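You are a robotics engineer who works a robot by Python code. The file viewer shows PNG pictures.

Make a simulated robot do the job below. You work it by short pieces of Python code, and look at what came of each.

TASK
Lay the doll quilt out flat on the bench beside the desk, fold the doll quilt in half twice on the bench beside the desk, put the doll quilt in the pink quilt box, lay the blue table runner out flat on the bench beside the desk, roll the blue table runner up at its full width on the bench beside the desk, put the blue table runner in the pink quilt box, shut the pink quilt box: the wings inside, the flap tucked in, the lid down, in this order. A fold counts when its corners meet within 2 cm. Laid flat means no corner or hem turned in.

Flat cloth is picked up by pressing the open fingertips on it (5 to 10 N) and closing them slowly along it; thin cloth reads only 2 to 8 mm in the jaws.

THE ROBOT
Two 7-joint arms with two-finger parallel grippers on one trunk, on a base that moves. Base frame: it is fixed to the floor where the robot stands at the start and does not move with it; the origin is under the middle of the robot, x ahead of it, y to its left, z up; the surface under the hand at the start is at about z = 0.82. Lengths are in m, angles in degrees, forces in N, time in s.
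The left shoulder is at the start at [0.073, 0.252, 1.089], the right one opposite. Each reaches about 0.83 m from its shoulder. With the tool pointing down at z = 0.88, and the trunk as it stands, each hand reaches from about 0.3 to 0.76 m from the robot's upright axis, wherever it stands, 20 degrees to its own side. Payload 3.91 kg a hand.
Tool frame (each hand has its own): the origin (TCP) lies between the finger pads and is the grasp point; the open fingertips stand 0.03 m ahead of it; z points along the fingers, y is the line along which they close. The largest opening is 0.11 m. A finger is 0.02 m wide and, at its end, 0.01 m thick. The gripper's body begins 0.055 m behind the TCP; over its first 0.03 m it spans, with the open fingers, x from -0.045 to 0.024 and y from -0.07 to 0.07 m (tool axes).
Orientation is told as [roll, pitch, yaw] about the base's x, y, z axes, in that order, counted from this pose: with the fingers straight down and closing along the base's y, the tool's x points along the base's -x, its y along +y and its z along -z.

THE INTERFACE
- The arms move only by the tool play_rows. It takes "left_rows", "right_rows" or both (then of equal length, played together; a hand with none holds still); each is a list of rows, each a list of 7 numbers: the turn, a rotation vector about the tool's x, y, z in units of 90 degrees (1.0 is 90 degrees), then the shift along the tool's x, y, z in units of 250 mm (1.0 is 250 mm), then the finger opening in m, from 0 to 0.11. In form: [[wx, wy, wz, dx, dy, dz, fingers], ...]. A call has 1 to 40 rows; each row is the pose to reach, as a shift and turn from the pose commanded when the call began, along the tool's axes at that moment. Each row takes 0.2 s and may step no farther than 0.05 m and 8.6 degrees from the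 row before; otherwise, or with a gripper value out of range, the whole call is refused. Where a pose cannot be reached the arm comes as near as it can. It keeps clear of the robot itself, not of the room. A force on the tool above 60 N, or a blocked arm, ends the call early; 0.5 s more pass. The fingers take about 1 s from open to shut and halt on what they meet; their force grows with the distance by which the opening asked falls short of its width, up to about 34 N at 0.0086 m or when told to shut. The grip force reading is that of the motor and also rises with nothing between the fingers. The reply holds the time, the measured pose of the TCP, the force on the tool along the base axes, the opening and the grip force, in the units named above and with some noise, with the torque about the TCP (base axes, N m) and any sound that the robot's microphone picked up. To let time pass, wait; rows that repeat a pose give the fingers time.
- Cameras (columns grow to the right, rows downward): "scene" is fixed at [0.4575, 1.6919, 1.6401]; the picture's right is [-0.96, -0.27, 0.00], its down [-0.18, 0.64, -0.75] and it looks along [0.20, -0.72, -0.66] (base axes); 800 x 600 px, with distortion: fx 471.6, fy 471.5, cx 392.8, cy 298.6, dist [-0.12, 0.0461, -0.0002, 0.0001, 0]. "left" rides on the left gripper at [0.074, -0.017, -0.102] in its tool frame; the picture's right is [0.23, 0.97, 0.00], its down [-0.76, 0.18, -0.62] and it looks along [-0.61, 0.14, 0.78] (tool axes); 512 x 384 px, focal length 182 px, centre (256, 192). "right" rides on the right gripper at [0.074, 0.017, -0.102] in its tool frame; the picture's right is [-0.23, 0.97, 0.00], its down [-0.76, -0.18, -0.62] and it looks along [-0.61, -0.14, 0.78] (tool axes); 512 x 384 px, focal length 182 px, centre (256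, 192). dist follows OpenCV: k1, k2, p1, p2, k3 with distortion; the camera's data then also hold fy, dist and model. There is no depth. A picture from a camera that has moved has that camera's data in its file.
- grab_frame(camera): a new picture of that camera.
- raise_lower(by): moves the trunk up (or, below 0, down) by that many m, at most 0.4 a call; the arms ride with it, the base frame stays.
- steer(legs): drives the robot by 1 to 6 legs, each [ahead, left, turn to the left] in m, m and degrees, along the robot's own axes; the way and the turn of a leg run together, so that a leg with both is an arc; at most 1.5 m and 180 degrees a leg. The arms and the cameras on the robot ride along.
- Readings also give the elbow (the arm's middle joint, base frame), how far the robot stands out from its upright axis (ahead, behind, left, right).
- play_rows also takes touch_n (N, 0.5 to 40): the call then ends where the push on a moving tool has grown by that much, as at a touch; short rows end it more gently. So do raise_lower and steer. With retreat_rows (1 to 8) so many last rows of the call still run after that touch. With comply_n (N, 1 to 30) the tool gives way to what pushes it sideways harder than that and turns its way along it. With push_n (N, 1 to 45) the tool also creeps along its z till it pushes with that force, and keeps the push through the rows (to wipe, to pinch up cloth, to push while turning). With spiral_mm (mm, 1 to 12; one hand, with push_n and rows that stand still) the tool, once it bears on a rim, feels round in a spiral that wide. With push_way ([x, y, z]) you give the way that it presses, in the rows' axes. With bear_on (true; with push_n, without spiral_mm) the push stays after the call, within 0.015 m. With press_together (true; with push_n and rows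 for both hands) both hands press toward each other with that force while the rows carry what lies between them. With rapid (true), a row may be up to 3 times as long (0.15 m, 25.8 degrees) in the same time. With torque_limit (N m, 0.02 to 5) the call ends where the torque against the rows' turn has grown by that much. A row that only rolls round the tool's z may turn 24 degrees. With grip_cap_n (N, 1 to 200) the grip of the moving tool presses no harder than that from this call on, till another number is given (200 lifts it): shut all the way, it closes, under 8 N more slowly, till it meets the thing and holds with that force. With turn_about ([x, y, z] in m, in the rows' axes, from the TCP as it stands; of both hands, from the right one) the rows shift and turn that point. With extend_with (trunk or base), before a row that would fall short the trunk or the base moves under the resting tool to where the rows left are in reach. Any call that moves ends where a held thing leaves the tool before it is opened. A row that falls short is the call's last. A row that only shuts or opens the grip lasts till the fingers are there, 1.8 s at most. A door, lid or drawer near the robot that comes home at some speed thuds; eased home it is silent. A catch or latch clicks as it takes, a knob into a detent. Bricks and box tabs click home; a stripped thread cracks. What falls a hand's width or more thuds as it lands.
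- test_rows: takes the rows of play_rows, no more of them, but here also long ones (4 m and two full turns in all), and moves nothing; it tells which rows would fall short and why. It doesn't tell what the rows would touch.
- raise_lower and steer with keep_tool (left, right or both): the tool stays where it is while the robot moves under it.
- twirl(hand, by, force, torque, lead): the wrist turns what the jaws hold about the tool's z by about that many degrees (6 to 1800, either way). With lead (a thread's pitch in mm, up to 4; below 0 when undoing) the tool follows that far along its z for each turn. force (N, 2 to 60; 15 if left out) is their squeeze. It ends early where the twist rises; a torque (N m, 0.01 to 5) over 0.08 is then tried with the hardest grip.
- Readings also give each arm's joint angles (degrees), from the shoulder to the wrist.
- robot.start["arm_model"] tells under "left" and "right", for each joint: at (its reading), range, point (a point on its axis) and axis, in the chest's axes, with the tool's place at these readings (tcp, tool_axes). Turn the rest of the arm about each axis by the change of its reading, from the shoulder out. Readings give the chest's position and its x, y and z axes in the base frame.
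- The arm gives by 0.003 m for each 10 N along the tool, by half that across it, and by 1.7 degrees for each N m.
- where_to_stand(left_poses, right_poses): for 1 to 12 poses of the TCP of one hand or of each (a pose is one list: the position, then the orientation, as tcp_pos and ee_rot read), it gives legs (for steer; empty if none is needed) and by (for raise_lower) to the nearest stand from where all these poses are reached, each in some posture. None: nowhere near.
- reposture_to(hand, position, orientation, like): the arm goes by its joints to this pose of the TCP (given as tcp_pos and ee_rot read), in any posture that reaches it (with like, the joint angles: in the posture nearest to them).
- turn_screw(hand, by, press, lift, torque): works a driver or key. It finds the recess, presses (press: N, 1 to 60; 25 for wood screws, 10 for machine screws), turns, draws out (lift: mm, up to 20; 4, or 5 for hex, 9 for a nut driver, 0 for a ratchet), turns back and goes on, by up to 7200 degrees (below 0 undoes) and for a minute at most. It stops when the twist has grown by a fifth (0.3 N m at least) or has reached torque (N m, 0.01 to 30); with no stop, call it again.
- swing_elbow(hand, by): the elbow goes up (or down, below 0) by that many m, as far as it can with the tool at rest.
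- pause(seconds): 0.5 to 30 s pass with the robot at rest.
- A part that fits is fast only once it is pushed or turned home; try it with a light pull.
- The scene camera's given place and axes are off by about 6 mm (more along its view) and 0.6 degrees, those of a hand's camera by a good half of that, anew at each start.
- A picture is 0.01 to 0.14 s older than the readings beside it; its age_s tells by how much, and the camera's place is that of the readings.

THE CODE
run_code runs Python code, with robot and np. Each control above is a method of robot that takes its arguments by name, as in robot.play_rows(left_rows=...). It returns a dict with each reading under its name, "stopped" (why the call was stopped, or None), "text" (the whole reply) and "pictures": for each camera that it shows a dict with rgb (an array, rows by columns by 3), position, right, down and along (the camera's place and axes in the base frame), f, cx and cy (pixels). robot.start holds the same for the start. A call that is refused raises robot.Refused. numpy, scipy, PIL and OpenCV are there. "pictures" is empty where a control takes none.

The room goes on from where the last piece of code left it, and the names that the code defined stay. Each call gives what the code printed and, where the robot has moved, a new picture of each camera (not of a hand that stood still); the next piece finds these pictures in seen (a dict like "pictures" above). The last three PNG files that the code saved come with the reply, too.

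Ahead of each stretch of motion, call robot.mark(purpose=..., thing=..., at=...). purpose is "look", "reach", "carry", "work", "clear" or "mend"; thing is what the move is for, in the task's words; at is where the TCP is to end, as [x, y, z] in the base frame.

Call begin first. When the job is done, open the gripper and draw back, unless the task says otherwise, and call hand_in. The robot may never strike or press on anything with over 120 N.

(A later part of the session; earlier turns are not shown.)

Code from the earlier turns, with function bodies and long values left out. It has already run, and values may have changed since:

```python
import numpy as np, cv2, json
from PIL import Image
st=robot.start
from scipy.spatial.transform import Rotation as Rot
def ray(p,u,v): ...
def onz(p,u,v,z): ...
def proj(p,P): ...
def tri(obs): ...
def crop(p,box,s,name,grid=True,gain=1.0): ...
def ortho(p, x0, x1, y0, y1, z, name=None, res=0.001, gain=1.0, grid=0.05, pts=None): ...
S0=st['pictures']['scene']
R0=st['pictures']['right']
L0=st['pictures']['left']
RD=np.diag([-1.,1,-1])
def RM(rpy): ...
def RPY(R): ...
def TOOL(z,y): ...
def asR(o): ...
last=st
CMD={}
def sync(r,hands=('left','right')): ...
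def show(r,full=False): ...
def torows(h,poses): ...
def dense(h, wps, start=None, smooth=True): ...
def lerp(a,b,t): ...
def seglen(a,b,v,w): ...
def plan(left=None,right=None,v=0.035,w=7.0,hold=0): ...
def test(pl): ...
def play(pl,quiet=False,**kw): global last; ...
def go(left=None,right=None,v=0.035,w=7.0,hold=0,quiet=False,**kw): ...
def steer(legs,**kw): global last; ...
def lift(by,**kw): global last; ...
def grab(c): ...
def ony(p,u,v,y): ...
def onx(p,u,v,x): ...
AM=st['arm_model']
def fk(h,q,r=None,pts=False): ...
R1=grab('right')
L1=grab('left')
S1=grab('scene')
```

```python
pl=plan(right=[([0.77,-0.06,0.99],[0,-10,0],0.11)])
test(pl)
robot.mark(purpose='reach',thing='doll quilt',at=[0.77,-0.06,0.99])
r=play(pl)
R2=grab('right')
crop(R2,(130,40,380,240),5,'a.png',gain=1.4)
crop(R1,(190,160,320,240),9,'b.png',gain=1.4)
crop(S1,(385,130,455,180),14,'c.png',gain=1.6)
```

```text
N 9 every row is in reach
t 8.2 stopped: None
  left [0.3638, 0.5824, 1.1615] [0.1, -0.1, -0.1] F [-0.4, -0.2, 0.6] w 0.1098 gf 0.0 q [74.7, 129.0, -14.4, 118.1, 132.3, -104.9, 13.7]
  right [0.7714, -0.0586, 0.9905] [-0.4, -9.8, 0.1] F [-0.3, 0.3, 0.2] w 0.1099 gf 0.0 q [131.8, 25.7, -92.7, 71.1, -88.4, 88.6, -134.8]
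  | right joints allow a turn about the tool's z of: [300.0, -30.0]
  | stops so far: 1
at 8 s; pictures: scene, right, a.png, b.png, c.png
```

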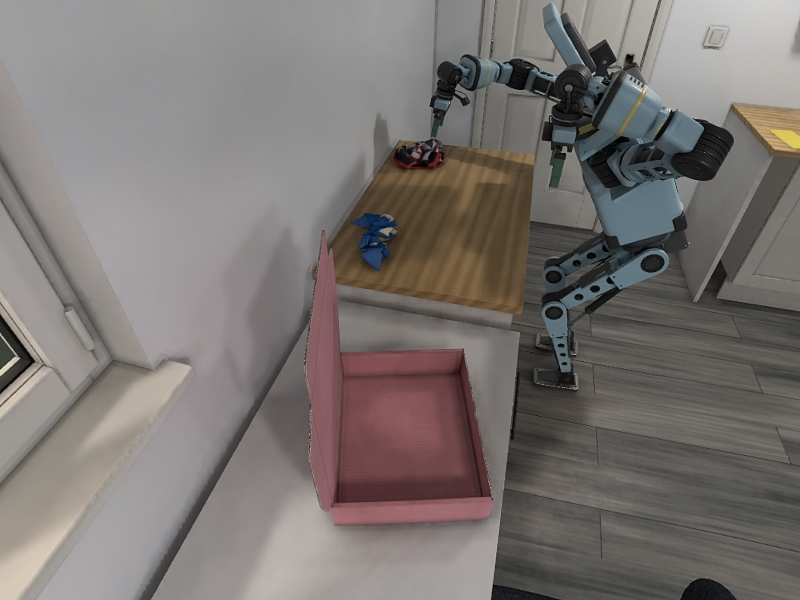

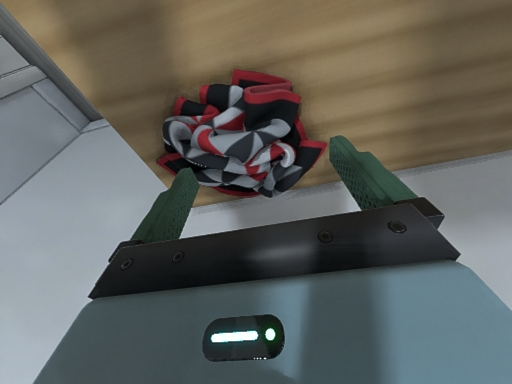

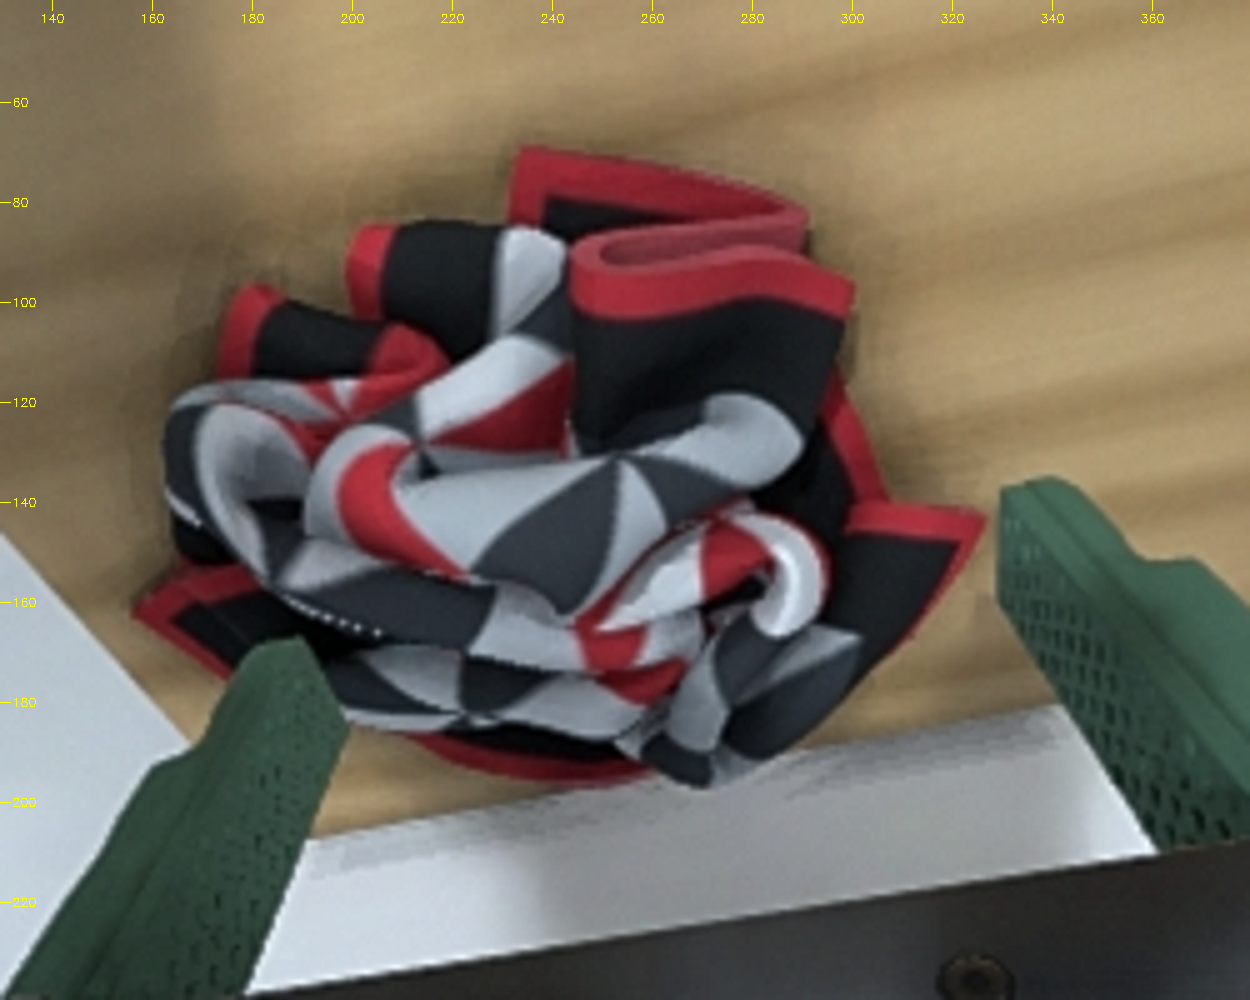

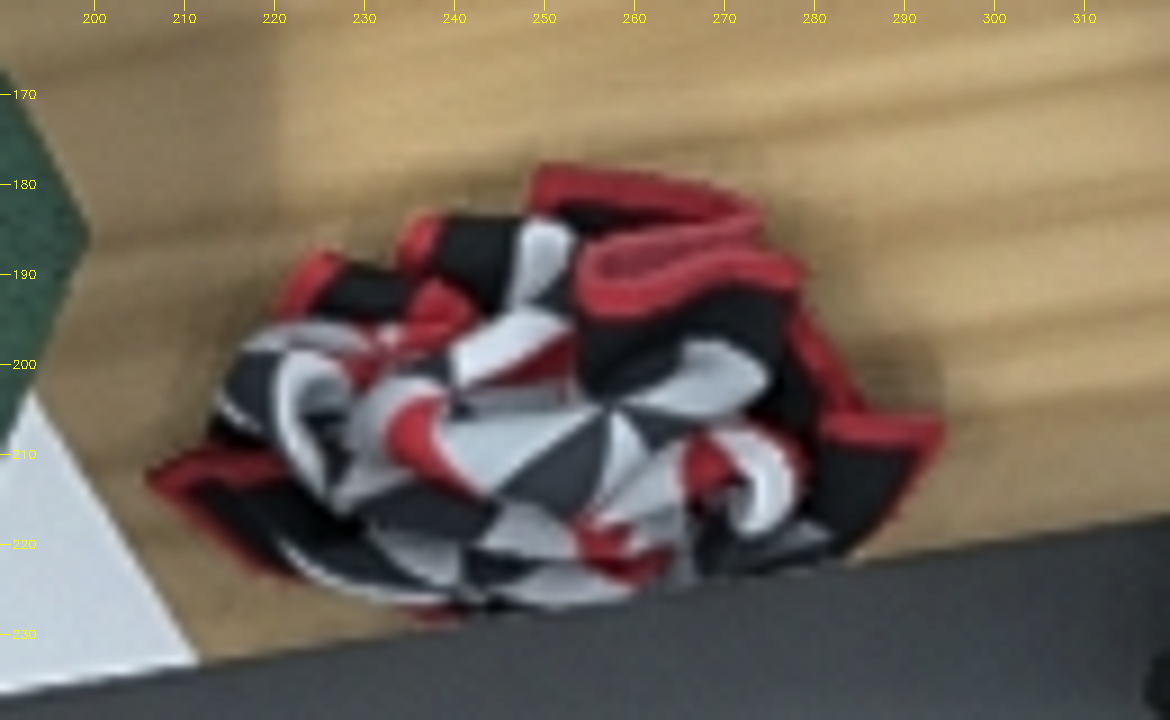

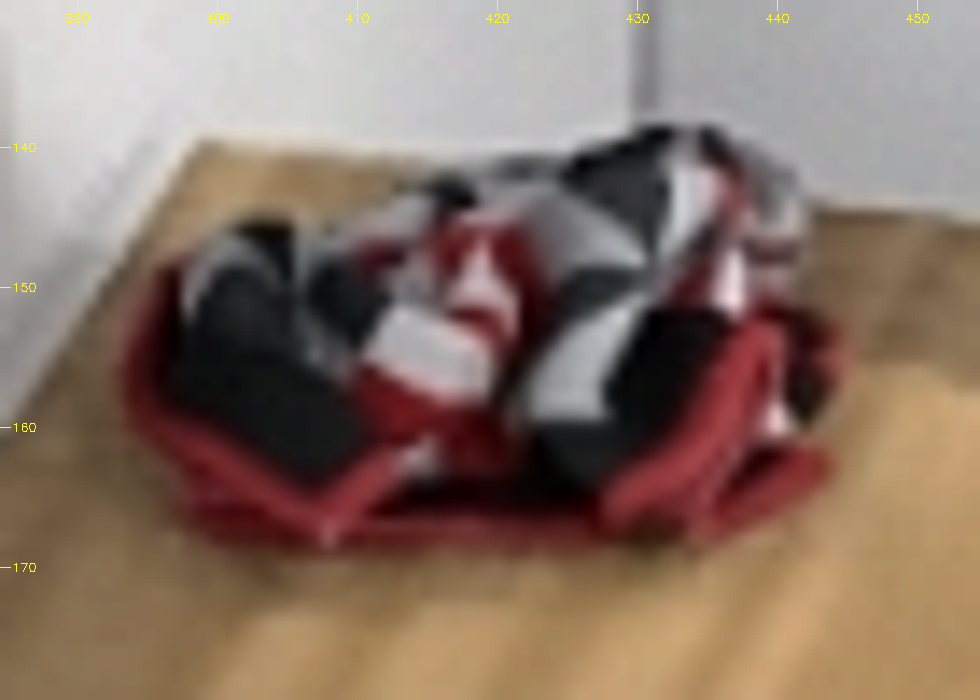

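```python
for n,a,b,c in [('A',(233.5,69),(249.5,177.5),(444,162)),('B',(326.5,142),(294.5,206),(408,167.5)),('C',(156,162),(205.5,212.5),None),('fold',(300,97),(279,189),(428,165)),('top',(253,131),(257,204),(431,149))]:
    print(n,tri([(R2,*a),(R1,*b)]), tri([(R2,*a),(R1,*b),(S1,*c)]) if c else '')
print(tri([(R0,185,96),(R1,92,39)]))
ortho(R2,0.68,1.0,-0.25,0.15,0.82,'a.png',res=0.0004,gain=1.4,grid=0.02)
ortho(L1,0.3,1.0,0.1,1.4,0.82,'b.png',gain=1.0)
```

```text
A (array([ 0.7414, -0.075 ,  0.8149]), [0.0003, 0.0003]) (array([ 0.7376, -0.0747,  0.8146]), [0.0037, 0.0034, 0.0069])
B (array([0.8628, 0.0375, 0.8346]), [0.0006, 0.0006]) (array([0.86  , 0.0384, 0.8305]), [0.0052, 0.0045, 0.0096])
C (array([ 0.8426, -0.2515,  0.817 ]), [0.0014, 0.0014]) 
fold (array([0.7861, 0.0006, 0.8341]), [0.0003, 0.0003]) (array([0.7858, 0.0011, 0.8295]), [0.0019, 0.0032, 0.0051])
top (array([ 0.7997, -0.0663,  0.866 ]), [0.0004, 0.0004]) (array([ 0.7919, -0.065 ,  0.8699]), [0.005, 0.0032, 0.0082])
(array([ 0.3852, -0.2722,  0.8176]), [0.0018, 0.0018])
at 8 s; pictures: a.png, b.png
```

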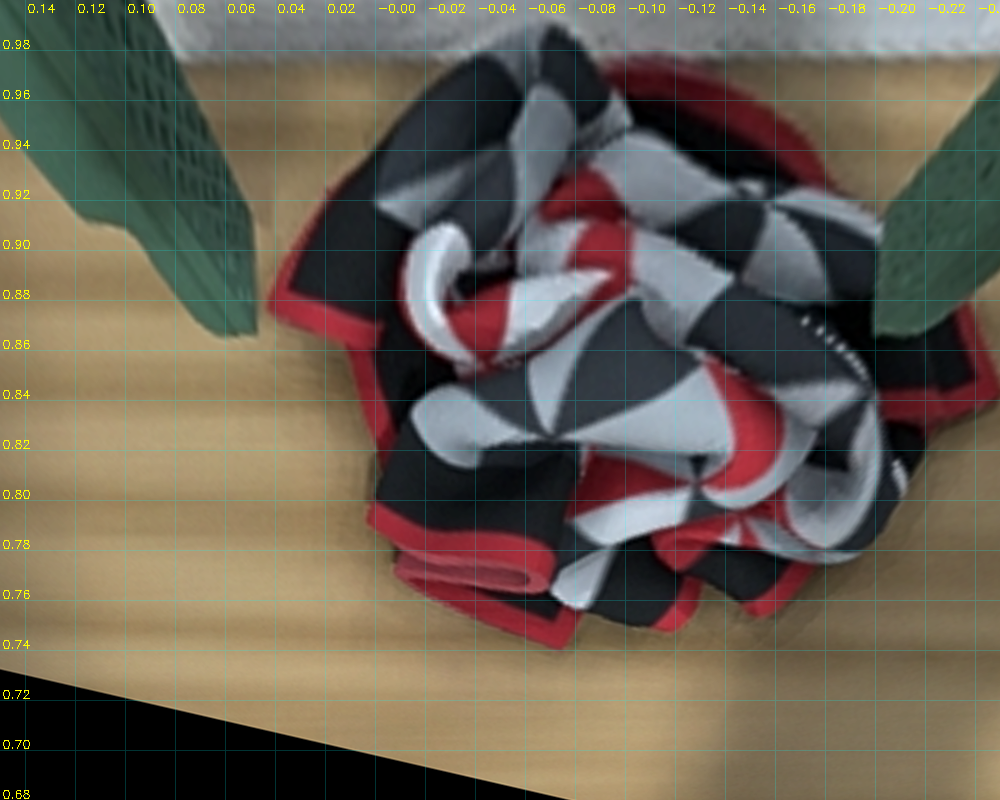

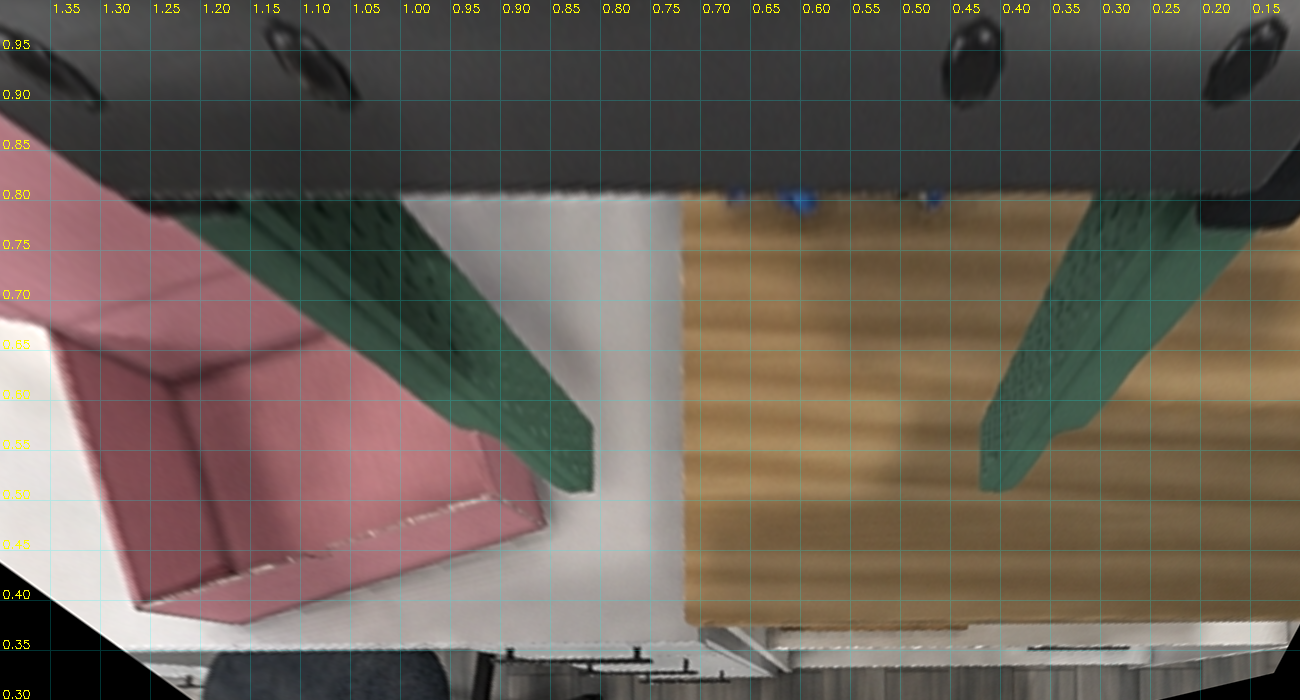

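```python
from scipy.optimize import least_squares
def ik(h,p,R,q0,r=None,reg=0.0005):
    rg=np.array(AM[h]['range']);q0=np.clip(np.array(q0,float),rg[:,0]+2.1,rg[:,1]-2.1);R=asR(R)
    def f(q):
        P,Rt=fk(h,q,r)
        return np.concatenate([(P-p)*100,Rot.from_matrix(Rt.T@R).as_rotvec(degrees=True)*.3,(q-q0)*reg])
    s=least_squares(f,q0,bounds=(rg[:,0]+2,rg[:,1]-2))
    return np.round(s.x,1),round(float(np.linalg.norm(s.fun[:6])),3)
def ORI(yaw,tx=0,ty=0):
    # yaw of the closing axis; tx: lean about the closing axis (tip away from the camera side >0); ty: lean about tool x (tip toward +y finger >0)
    return RM([0,0,yaw])@Rot.from_euler('y',-tx,degrees=True).as_matrix()@Rot.from_euler('x',-ty,degrees=True).as_matrix()
print(ORI(0,20)[:,2],ORI(0,0,20)[:,2])
qr=last['right_joint angles'];ql=last['left_joint angles']
alt=[100,35,-50,70,60,-70,20]
for p,o in [([0.82,-0.235,0.97],ORI(20,15)),([0.85,-0.235,0.85],ORI(20,15)),([0.55,-0.12,1.35],ORI(90,0,-50)),([0.87,-0.12,0.86],ORI(90,0,-12)),([0.43,-0.12,0.86],ORI(90,0,-20))]:
    q,e=ik('right',np.array(p),o,alt);print(p,q,e,fk('right',q,pts=True)[2][3])
print()
for p,o in [([0.80,0.09,0.93],ORI(45,0,-45)),([0.848,0.045,0.85],ORI(45,0,-45)),([0.55,0.35,1.35],ORI(-30,40,0)),([0.87,0.35,0.86],ORI(-24,12,0))]:
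    q,e=ik('left',np.array(p),o,ql);print(p,q,e,fk('left',q,pts=True)[2][3])
test(plan(left=[([0.60,0.35,1.08],ORI(20,10,-20),0.08),([0.80,0.09,0.93],ORI(45,0,-45),0.05),([0.848,0.045,0.85],None,None)]))
print('head',ony(S1,545,6,0.113),ony(S1,575,60,0.113),'chest',ony(S1,577,160,0.25),ony(S1,605,230,0.25))
```

```text
[ 0.342   0.     -0.9397] [ 0.      0.342  -0.9397]
[0.82, -0.235, 0.97] [111.7  33.9 -54.5  56.3  66.8 -95.2  -4.2] 0.0 [ 0.4848 -0.3036  1.0592]
[0.85, -0.235, 0.85] [104.5  27.  -55.5  40.7  63.3 -81.  -12.3] 0.0 [ 0.4961 -0.2674  1.0178]
[0.55, -0.12, 1.35] [ 160.5   43.4  -61.   104.9   88.2 -113.   -30.7] 0.0 [ 0.3862 -0.3479  1.2649]
[0.87, -0.12, 0.86] [111.2  10.  -63.4  27.   60.6 -80.9 -75.6] 0.0 [ 0.5259 -0.1697  1.0458]
[0.43, -0.12, 0.86] [  73.2   50.9  -48.4  142.    67.5 -113.   -14.7] 6.309 [ 0.3641 -0.3824  0.9333]

[0.8, 0.09, 0.93] [-55.8 145.   68.4  93.8 162.    1.7  26.4] 11.123 [0.4847 0.5337 1.094 ]
[0.848, 0.045, 0.85] [-64.  145.   71.6  91.5 162.    4.4  19.5] 16.569 [0.4831 0.5332 1.0543]
[0.55, 0.35, 1.35] [ 36.  145.   32.6  94.2 152.4 -69.    0.7] 0.0 [0.195  0.5434 1.3704]
[0.87, 0.35, 0.86] [-64.  145.   89.1  65.9  85.  -60.7   7.9] 5.476 [0.4847 0.532  1.0632]
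N 24 left hand would fall short: row 18, 19, 20, 21, 22, 23, 24 (row 18: joint 2 at its end (1 is at the shoulder); short by 0.026 m and 3.0 degrees; another posture of the arm reaches the last pose; with extend_with the robot looks for a place from which the rows are in reach)
head [0.4409 0.113  1.4227] [0.3271 0.113  1.2844] chest [0.2687 0.25   1.0289] [0.1223 0.25   0.8004]
at 8 s; pictures: scene
```

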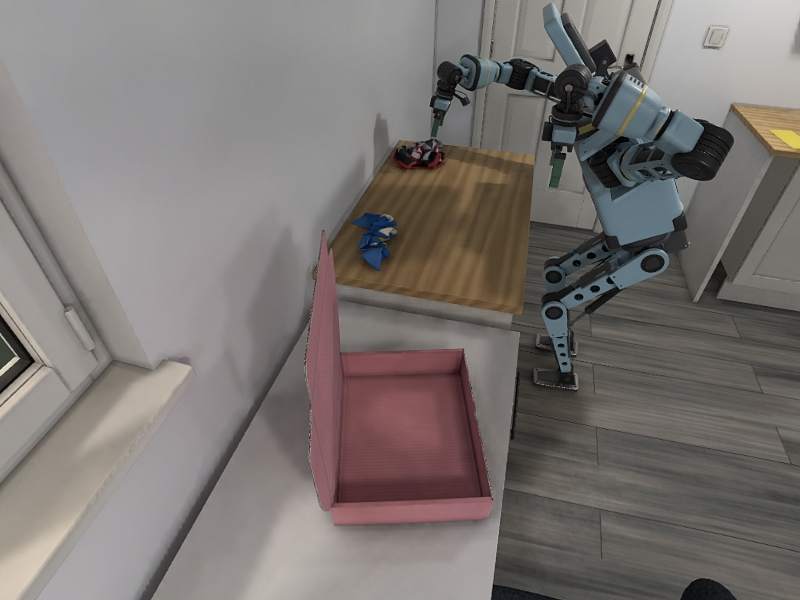

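```python
for p,o in [([0.78,0.11,0.96],ORI(45,0,-45)),([0.848,0.045,0.85],ORI(45,0,-45)),([0.55,0.35,1.35],ORI(-30,40,0)),([0.87,0.35,0.86],ORI(-24,12,0)),([0.87,0.35,0.86],ORI(-90,0,12))]:
    q,e=ik('left',np.array(p),o,alt);print(p,q,e,fk('left',q,pts=True)[2][3])
for x in (0.45,0.48,0.5,0.52):
  for y in (-0.12,0.0):
    q,e=ik('right',np.array([x,y,0.85]),ORI(90),alt);print(x,y,q,e,fk('right',q,pts=True)[2][3])
```

```text
[0.78, 0.11, 0.96] [ 90.9   8.4 -41.6  84.4  45.5 -78.5  94.2] 0.0 [0.4953 0.3946 0.9418]
[0.848, 0.045, 0.85] [ 93.5  -5.6 -46.5  47.6  45.  -55.2  80.9] 0.0 [0.498  0.3115 0.9553]
[0.55, 0.35, 1.35] [ 151.4   42.9  -48.5   94.3  101.5 -113.    32.2] 0.0 [0.4086 0.5758 1.2367]
[0.87, 0.35, 0.86] [111.    9.2 -56.6  22.8  59.9 -81.1 -14.3] 0.0 [0.5265 0.3942 1.0476]
[0.87, 0.35, 0.86] [111.1  10.3 -63.4  27.3  60.7 -80.9 -75.7] 0.0 [0.5257 0.3988 1.0452]
0.45 -0.12 [  69.9   52.1  -44.9  142.    73.5 -113.   -15.2] 0.474 [ 0.3521 -0.3879  0.9294]
0.45 0.0 [  98.    34.5  -78.1  136.6   76.  -102.4    8.7] 0.0 [ 0.4666 -0.3026  0.9808]
0.48 -0.12 [ 91.9  58.5 -68.5 137.5  77.5 -98.3 -14.7] 0.0 [ 0.3744 -0.4074  1.0018]
0.48 0.0 [  98.3   34.5  -76.8  131.3   76.1 -102.     3.1] 0.0 [ 0.4673 -0.3027  0.9829]
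0.5 -0.12 [ 92.6  57.  -68.3 133.6  77.5 -98.5 -17.3] 0.0 [ 0.3816 -0.4022  1.0008]
0.5 0.0 [  98.6   34.3  -76.   127.5   76.  -101.8   -0.5] 0.0 [ 0.4685 -0.3018  0.9845]
0.52 -0.12 [ 93.4  55.4 -68.1 129.5  77.5 -98.7 -19.8] 0.0 [ 0.3892 -0.3964  1.0001]
0.52 0.0 [  98.8   33.9  -75.3  123.7   75.9 -101.6   -3.9] 0.0 [ 0.47   -0.2998  0.9854]
at 8 s; pictures: none, as the robot has not moved
```

```python
def repost(h,p,o,like=None):
    global last
    o=asR(o)
    q,e=ik(h,np.array(p),o,like if like is not None else alt)
    r=robot.reposture_to(hand=h,position=[float(x) for x in p],orientation=[float(x) for x in RPY(o)],like=[float(x) for x in q]);last=r;sync(r,[h]);show(r);return r
robot.mark(purpose='reach',thing='doll quilt',at=[0.80,-0.235,0.97])
r=repost('right',[0.80,-0.235,0.97],ORI(20,15))
robot.mark(purpose='reach',thing='doll quilt',at=[0.78,0.11,0.96])
r=repost('left',[0.78,0.11,0.96],ORI(45,0,-45))
R3=grab('right');L3=grab('left');S3=grab('scene')
crop(R3,(170,40,420,240),5,'a.png',gain=1.4)
crop(L3,(60,20,360,240),4,'b.png',gain=1.2)
```

```text
t 13.5 stopped: None
  left [0.3635, 0.5825, 1.1617] [0.1, -0.1, 0.0] F [0.3, -1.2, 1.4] w 0.1098 gf 0.1 q [74.7, 128.9, -14.6, 118.2, 132.2, -104.7, 13.8]
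  right [0.7996, -0.234, 0.9696] [-0.2, -15.1, 19.9] F [0.3, 0.7, 0.2] w 0.1099 gf 0.1 q [110.2, 38.4, -56.0, 64.9, 69.5, -95.7, 0.3]
  | stops so far: 1
t 18.4 stopped: None
  left [0.7803, 0.1099, 0.9603] [-44.9, 0.1, 45.0] F [0.0, -0.1, 0.3] w 0.1098 gf 0.1 q [97.8, 14.7, -54.0, 84.3, 54.2, -70.8, 100.8]
  right [0.7999, -0.2342, 0.9693] [0.2, -15.0, 19.9] F [-0.2, -0.4, 0.2] w 0.1099 gf 0.2 q [110.1, 38.4, -55.9, 64.6, 69.8, -95.6, 0.1]
  | stops so far: 1
at 18 s; pictures: scene, right, left, a.png, b.png
```

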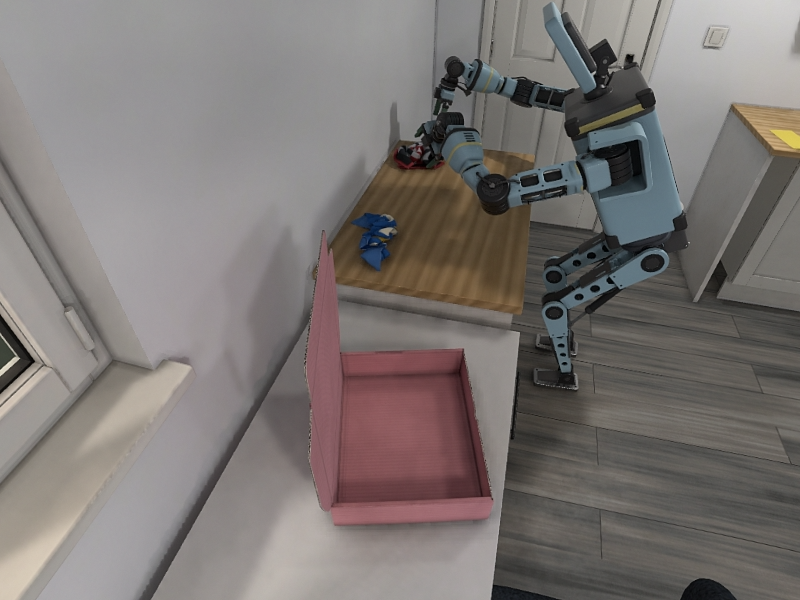

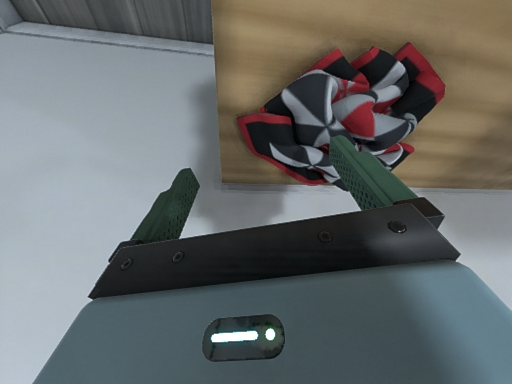

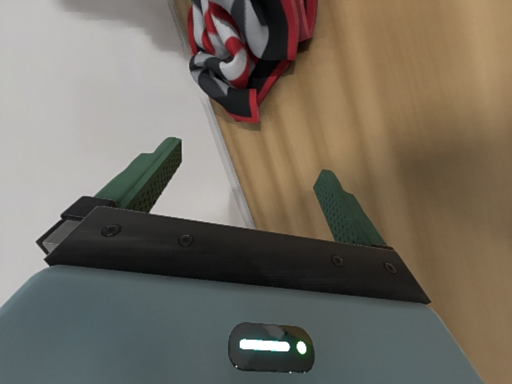

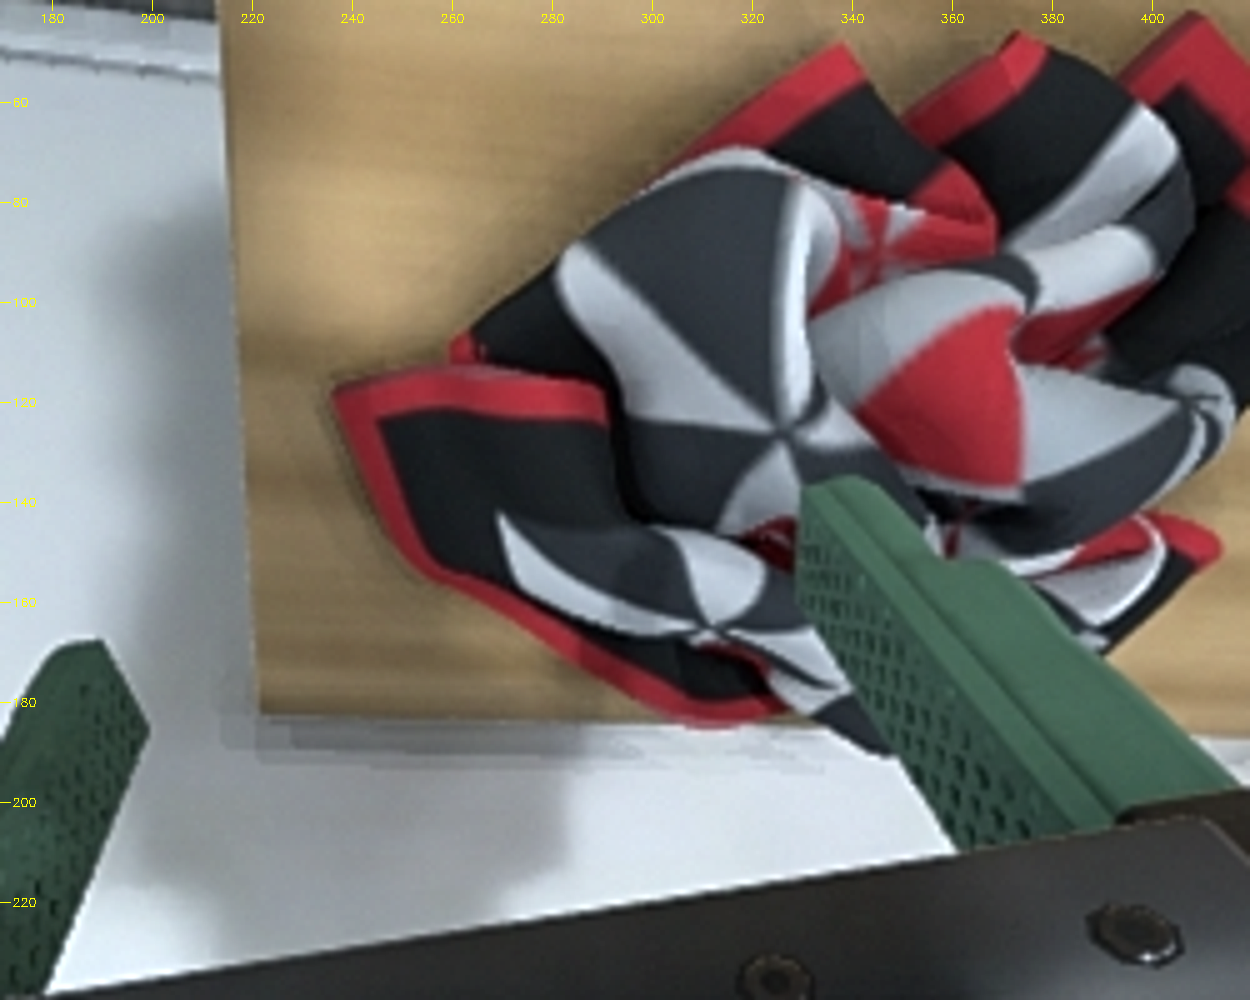

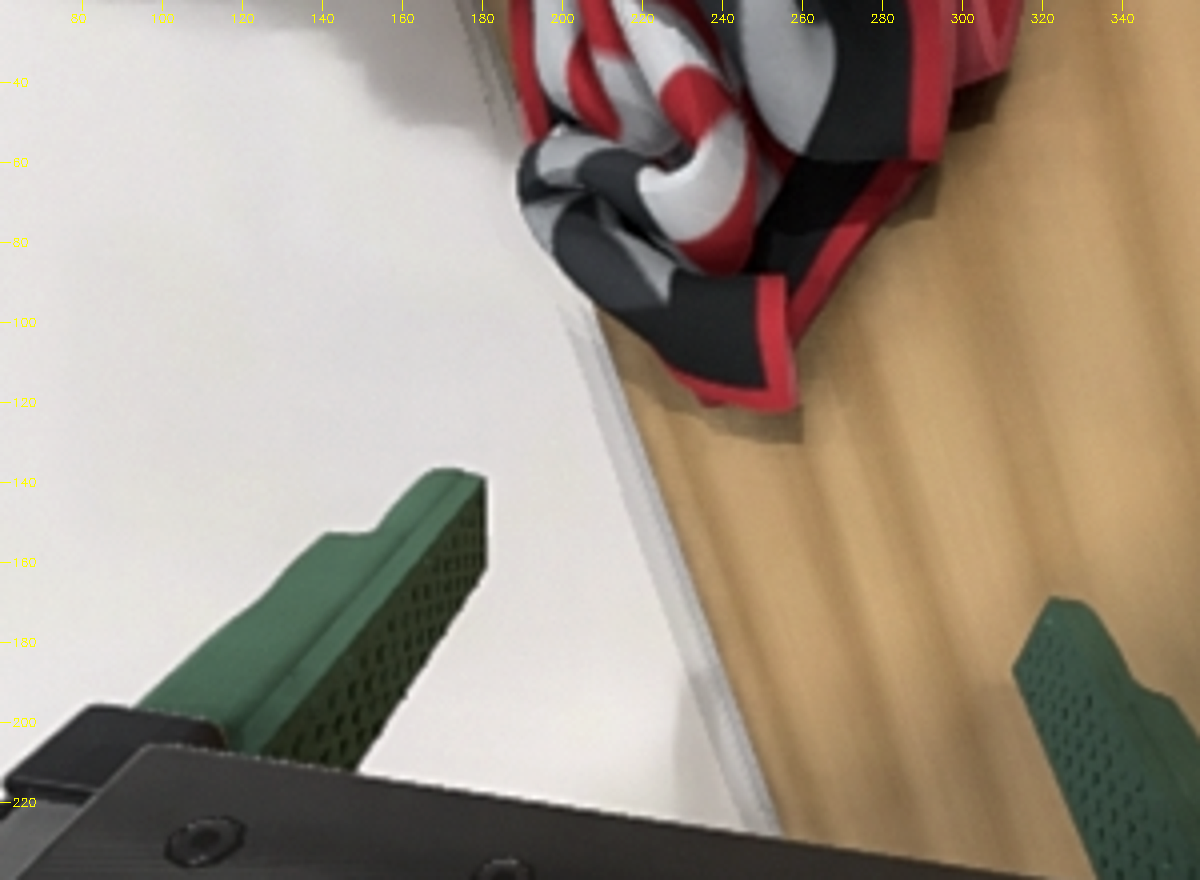

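```python
print('B',tri([(R2,326.5,142),(R1,294.5,206),(L3,258.5,121.5),(R3,414,149)]))
print('B in',tri([(R2,320,148),(L3,250.5,116.5)]))
print('B e1 end',tri([(R2,300,140.5),(L3,255,88.5)]))
print('C',tri([(R2,156,162),(R1,205.5,212.5),(R3,236,117)]))
print('C in',tri([(R2,164.5,163),(R3,245.5,123.5)]))
print('A',tri([(R2,233.5,69),(R1,249.5,177.5),(R3,408.5,42)]))
print('tri tip',tri([(R2,197,172),(R3,269,142)]))
for z in (0.81,0.815,0.82): print(z,onz(R3,221.5,182.5,z),onz(R3,213,0,z),onz(R1,92,39,z),onz(R0,185,96,z),onz(R1,212,233,z))
ortho(R3,0.76,1.0,-0.30,-0.10,0.82,'a.png',res=0.00025,gain=1.4,grid=0.02)
def tip(h,p,r,w):
    P=np.array(r[h+'_tcp_pos']);R=RM(r[h+'_ee_rot'])
    return proj(p,[P+R@[sx*0.01,sy*w/2,0.03] for sy in(-1,1) for sx in(1,-1)])
print(tip('right',R3,last,0.11),tip('left',L3,last,0.11))
```

```text
B (array([0.8608, 0.0361, 0.8383]), [0.0005, 0.0018, 0.0033, 0.0015])
B in (array([0.8653, 0.0254, 0.8473]), [0.0022, 0.0022])
B e1 end (array([ 0.8467, -0.0036,  0.8426]), [0.0015, 0.0015])
C (array([ 0.8397, -0.2488,  0.8207]), [0.0016, 0.0014, 0.0003])
C in (array([ 0.8458, -0.2352,  0.8236]), [0.0005, 0.0005])
A (array([ 0.7389, -0.0738,  0.8211]), [0.0012, 0.0013, 0.0007])
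tri tip (array([ 0.8829, -0.1946,  0.8154]), [0.0016, 0.0016])
0.81 [ 0.9915 -0.2721  0.81  ] [ 0.7337 -0.2733  0.81  ] [ 0.3849 -0.2789  0.81  ] [ 0.3848 -0.2737  0.81  ] [ 0.953  -0.2735  0.81  ]
0.815 [ 0.9855 -0.2717  0.815 ] [ 0.733  -0.2729  0.815 ] [ 0.3858 -0.2756  0.815 ] [ 0.3842 -0.2718  0.815 ] [ 0.9474 -0.2703  0.815 ]
0.82 [ 0.9795 -0.2713  0.82  ] [ 0.7324 -0.2724  0.82  ] [ 0.3867 -0.2723  0.82  ] [ 0.3837 -0.2699  0.82  ] [ 0.9417 -0.267   0.82  ]
[[191.1001 165.1753]
 [200.9405 183.9519]
 [325.9999 136.0209]
 [325.846  159.1596]] [[187.2681 137.904 ]
 [187.3571 160.7818]
 [321.3235 166.4721]
 [311.5673 185.1216]]
at 18 s; pictures: a.png
```

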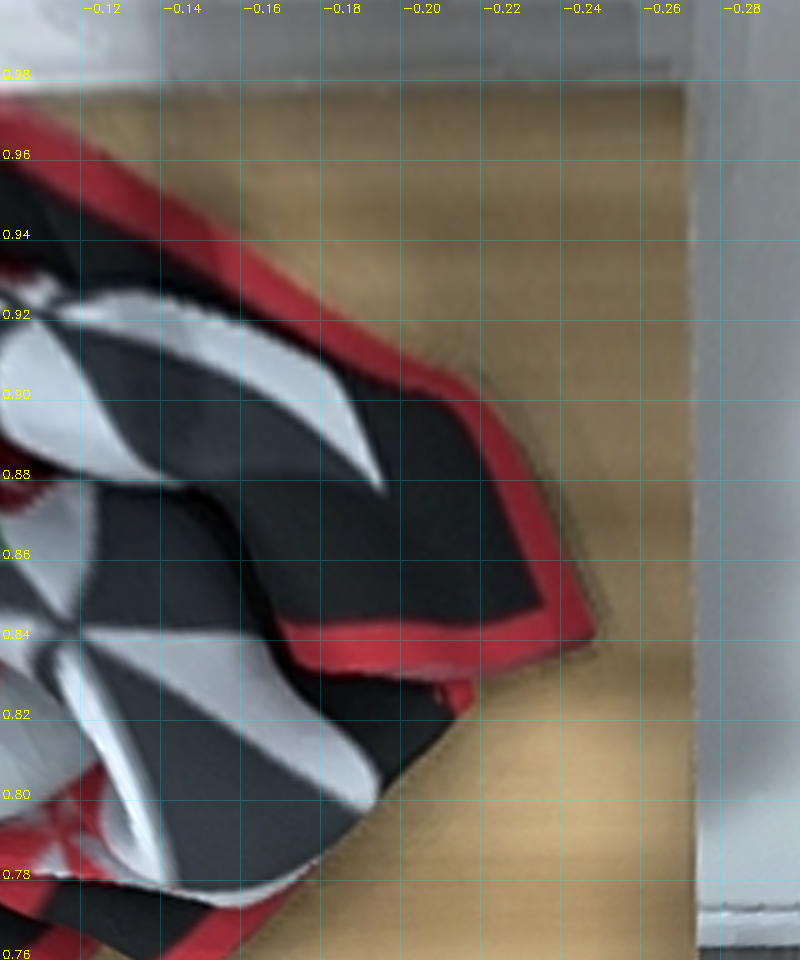

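```python
def T(tipp,R): return np.array(tipp,float)-0.03*R[:,2]
oL=ORI(35,0,-54);oR=ORI(20,11)
u=np.array([0.574,-0.819,0]);B0=np.array([0.8577,0.0337,0])
tL=B0+u*0.012+[0,0,0.846]
tR=np.array([0.868,-0.219,0.838])
pl=plan(left=[(T(B0-u*0.025+[0,0,0.868],oL),oL,0.04),(T(B0-u*0.005+[0,0,0.850],oL),oL,0.04),(T(tL,oL),oL,0.04)],right=[(T(tR+[0,0,0.03],oR),oR,0.038),(T(tR+[0,0,0.01],oR),oR,0.038),(T(tR,oR),oR,0.038)],v=[0.03,0.015,0.01])
test(pl)
```

```text
N 8 every row is in reach
at 18 s; pictures: scene
```

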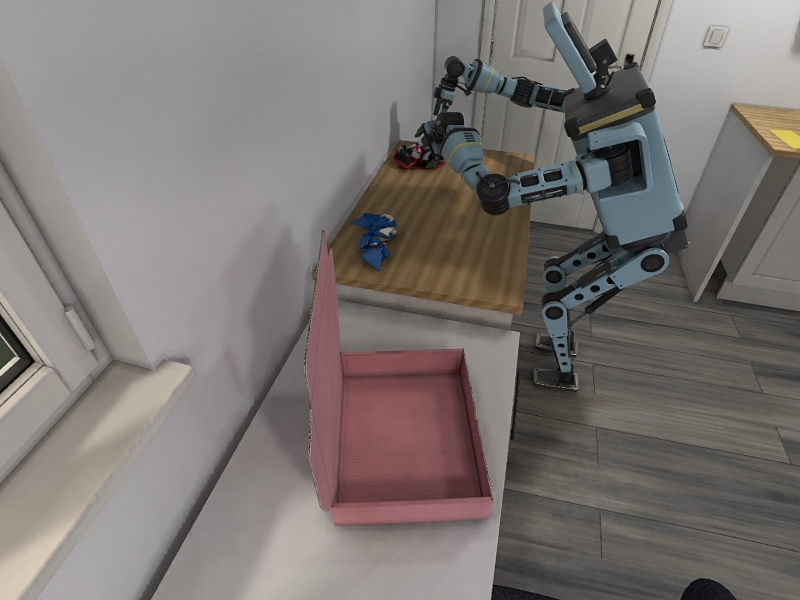

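```python
robot.mark(purpose='reach',thing='doll quilt',at=[float(x) for x in T(tL,oL)])
r=play(pl)
R4=grab('right');L4=grab('left')
crop(R4,(160,60,380,240),5,'a.png',gain=1.4)
crop(L4,(140,60,360,240),5,'b.png',gain=1.2)
```

```text
t 20.5 stopped: None
  left [0.8497, 0.0439, 0.864] [-53.9, -0.4, 35.1] F [-0.4, 0.3, 0.5] w 0.0396 gf 0.1 q [94.6, -1.1, -51.8, 47.6, 65.1, -46.2, 64.6]
  right [0.8623, -0.222, 0.8672] [0.2, -10.9, 20.1] F [-0.2, -0.5, -0.5] w 0.0384 gf 0.0 q [112.7, 16.5, -58.8, 19.1, 64.2, -81.7, -20.3]
  | left joints allow a turn about the tool's z of: [240.0, -120.0]
  | right joints allow a turn about the tool's z of: [200.0, -150.0]
  | stops so far: 1
at 21 s; pictures: scene, right, left, a.png, b.png
```

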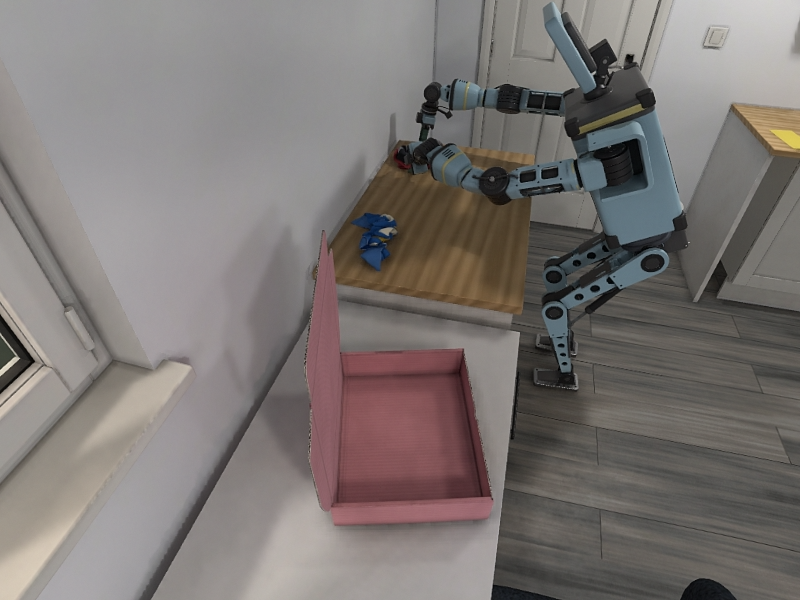

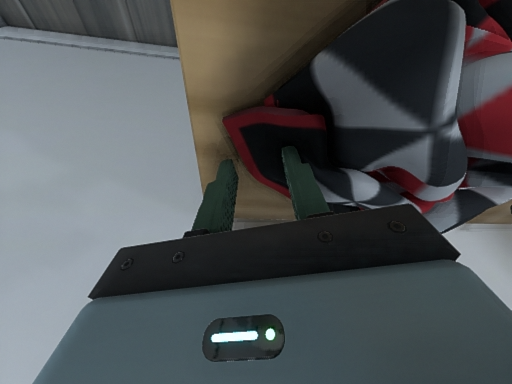

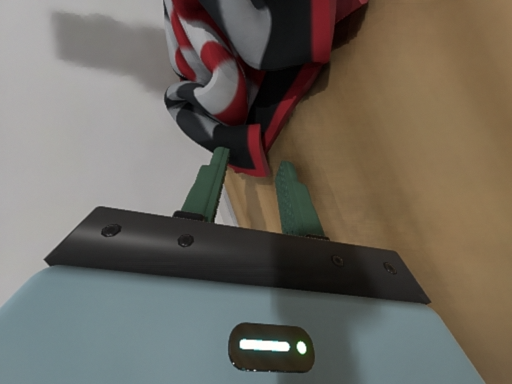

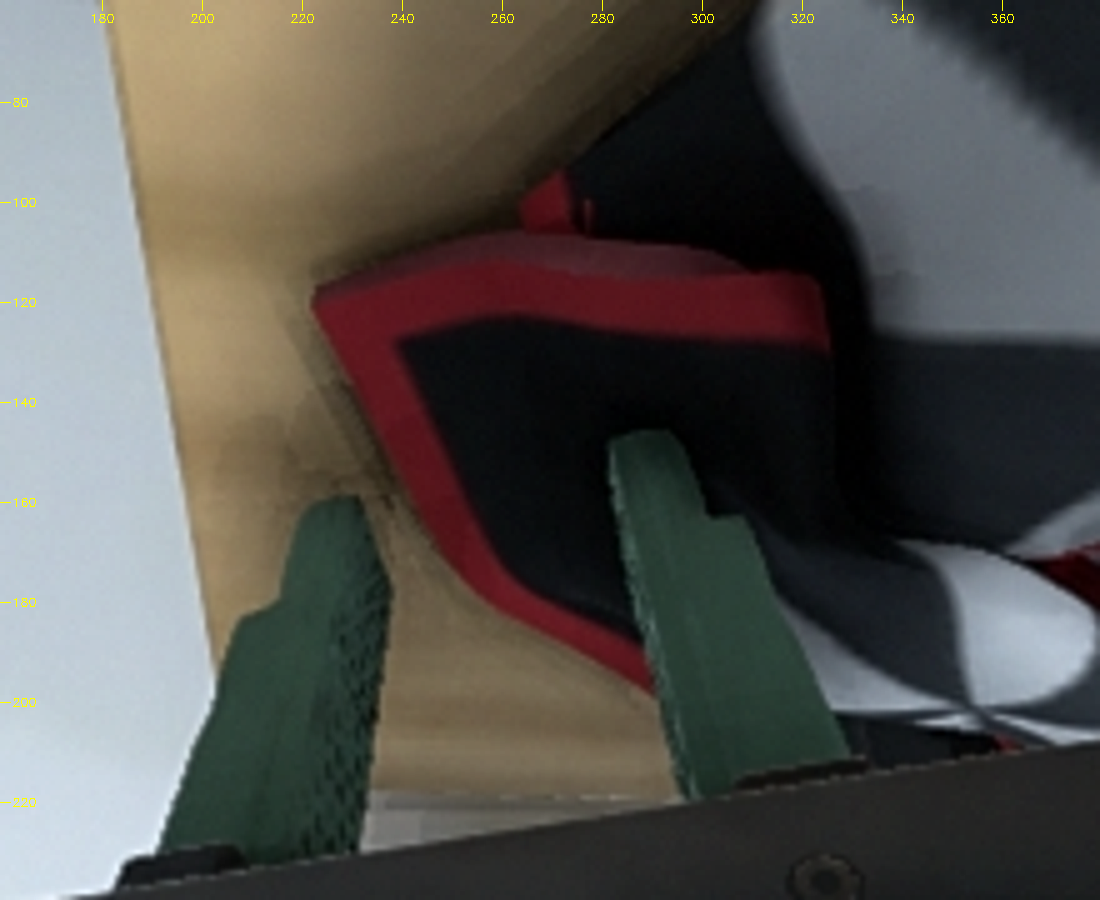

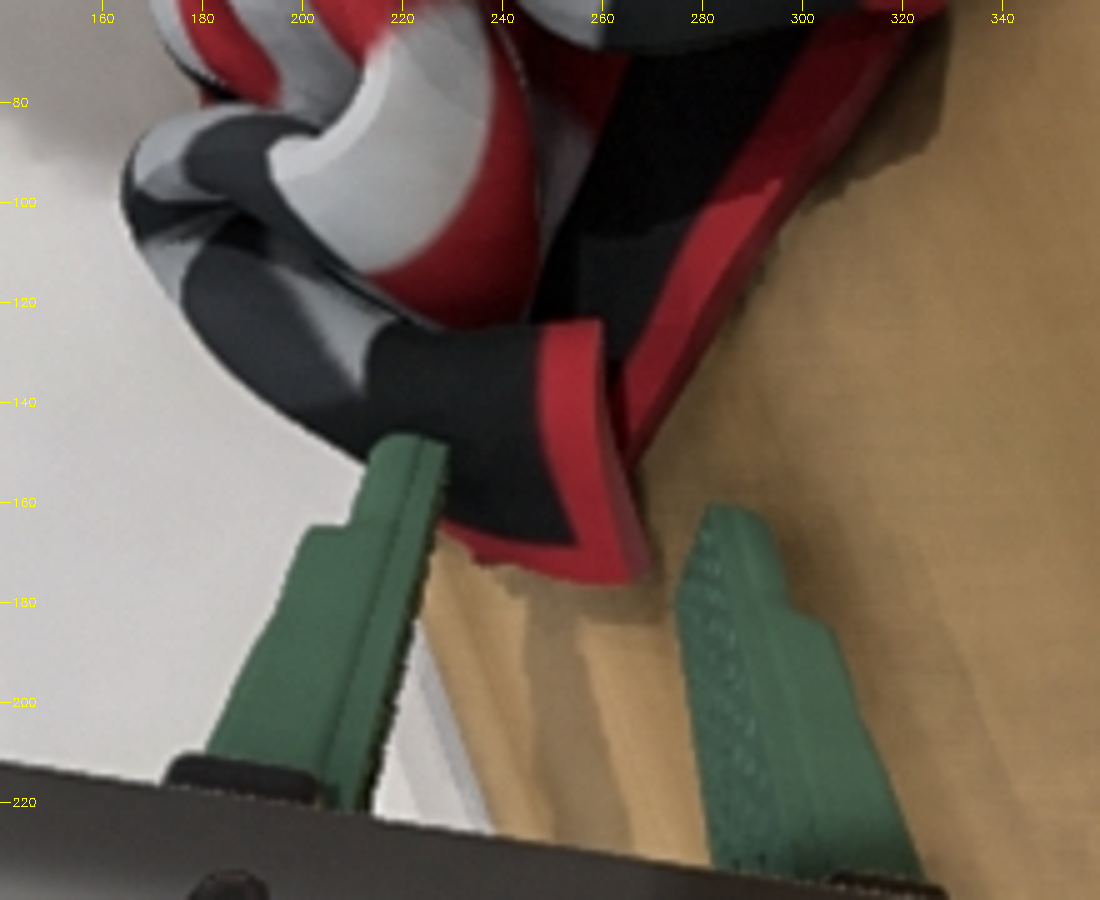

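```python
def intool(h,X,r=None):
    r=r or last; return RM(r[h+'_ee_rot']).T@(np.array(X)-r[h+'_tcp_pos'])
Bt=tri([(R2,326.5,142),(L3,258.5,121.5),(L4,267,175.5)]);Bi=tri([(R2,320,148),(L3,250.5,116.5),(L4,254.5,168.5)])
print(Bt,intool('left',Bt[0]),Bi,intool('left',Bi[0]))
Ct=tri([(R2,156,162),(R3,236,117),(R4,222.5,119.5)]);Ci=tri([(R2,164.5,163),(R3,245.5,123.5),(R4,239,127.5)])
print(Ct,intool('right',Ct[0]),Ci,intool('right',Ci[0]))
print(tip('right',R4,last,0.0384),tip('left',L4,last,0.0396))
```

```text
(array([0.8596, 0.0361, 0.8426]), [0.0018, 0.0012, 0.0007]) [-0.0034  0.0102  0.0223] (array([0.8659, 0.0259, 0.8471]), [0.0027, 0.0019, 0.0013]) [-0.0028 -0.0005  0.0294]
(array([ 0.8396, -0.2484,  0.8224]), [0.0007, 0.0009, 0.0002]) [ 0.0383 -0.0171  0.0382] (array([ 0.8455, -0.2354,  0.8233]), [0.0001, 0.0009, 0.0009]) [ 0.0283 -0.007   0.0392]
[[230.4292 158.0895]
 [237.605  178.0503]
 [277.3901 147.9433]
 [281.1146 169.4168]] [[234.2633 147.6757]
 [230.561  169.2832]
 [282.8833 158.1398]
 [275.5993 178.1775]]
at 21 s; pictures: none, as the robot has not moved
```

```python
robot.mark(purpose='reach',thing='doll quilt',at=[float(x) for x in T(tL+u*0.022,oL)])
oR=ORI(20,11,5)
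tR=np.array([0.861,-0.2205,0.832])
r=go(left=[(T(tL+u*0.012,oL),oL,0.03),(T(tL+u*0.022+[0,0,0.002],oL),oL,0.016),(None,None,0.0)],right=[(T(tR+[0,0,0.003],oR),oR,0.04),(T(tR,oR),oR,0.04),(None,None,0.04)],v=0.008)
robot.mark(purpose='reach',thing='doll quilt',at=[float(x) for x in T(tR-[0,0,0.01],oR)])
r=go(right=[(T(tR-[0,0,0.02],oR),oR,0.04)],v=0.004,touch_n=4)
R5=grab('right');L5=grab('left')
crop(R5,(160,60,380,240),5,'a.png',gain=1.4)
crop(L5,(140,60,360,240),5,'b.png',gain=1.2)
```

```text
t 22.5 stopped: None
  left [0.8638, 0.0253, 0.8653] [-54.2, -0.2, 35.1] F [-0.6, 1.0, -1.0] w 0.0024 gf 34.1 q [97.7, -7.0, -49.9, 35.7, 68.4, -44.0, 57.4]
  right [0.8548, -0.2234, 0.8609] [5.0, -10.7, 20.1] F [-0.2, 0.1, -0.4] w 0.0405 gf 0.0 q [113.1, 14.9, -53.8, 11.8, 64.3, -82.1, -26.6]
  | left joints allow a turn about the tool's z of: [230.0, -120.0]
  | right joints allow a turn about the tool's z of: [0.0, 0.0]
  | stops so far: 1
off right [-0.0017  0.0015  0.0196]
t 22.8 stopped: None
  left [0.8637, 0.0254, 0.8652] [-54.2, -0.1, 35.1] F [-0.9, 0.1, -0.1] w 0.0024 gf 33.8 q [97.7, -7.0, -49.9, 35.7, 68.4, -44.0, 57.4]
  right [0.8548, -0.2234, 0.8609] [5.0, -10.7, 20.1] F [0.5, -0.6, 0.5] w 0.0405 gf 0.1 q [113.1, 14.9, -53.8, 11.8, 64.3, -82.1, -26.6]
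  | right hand out of reach, approached as far as the arm can: row 1 (row 1: the arm is stretched; short by 0.005 m and 0.0 degrees)
  | right joints allow a turn about the tool's z of: [200.0, -150.0]
  | stops so far: 1
at 23 s; pictures: scene, right, left, a.png, b.png
```

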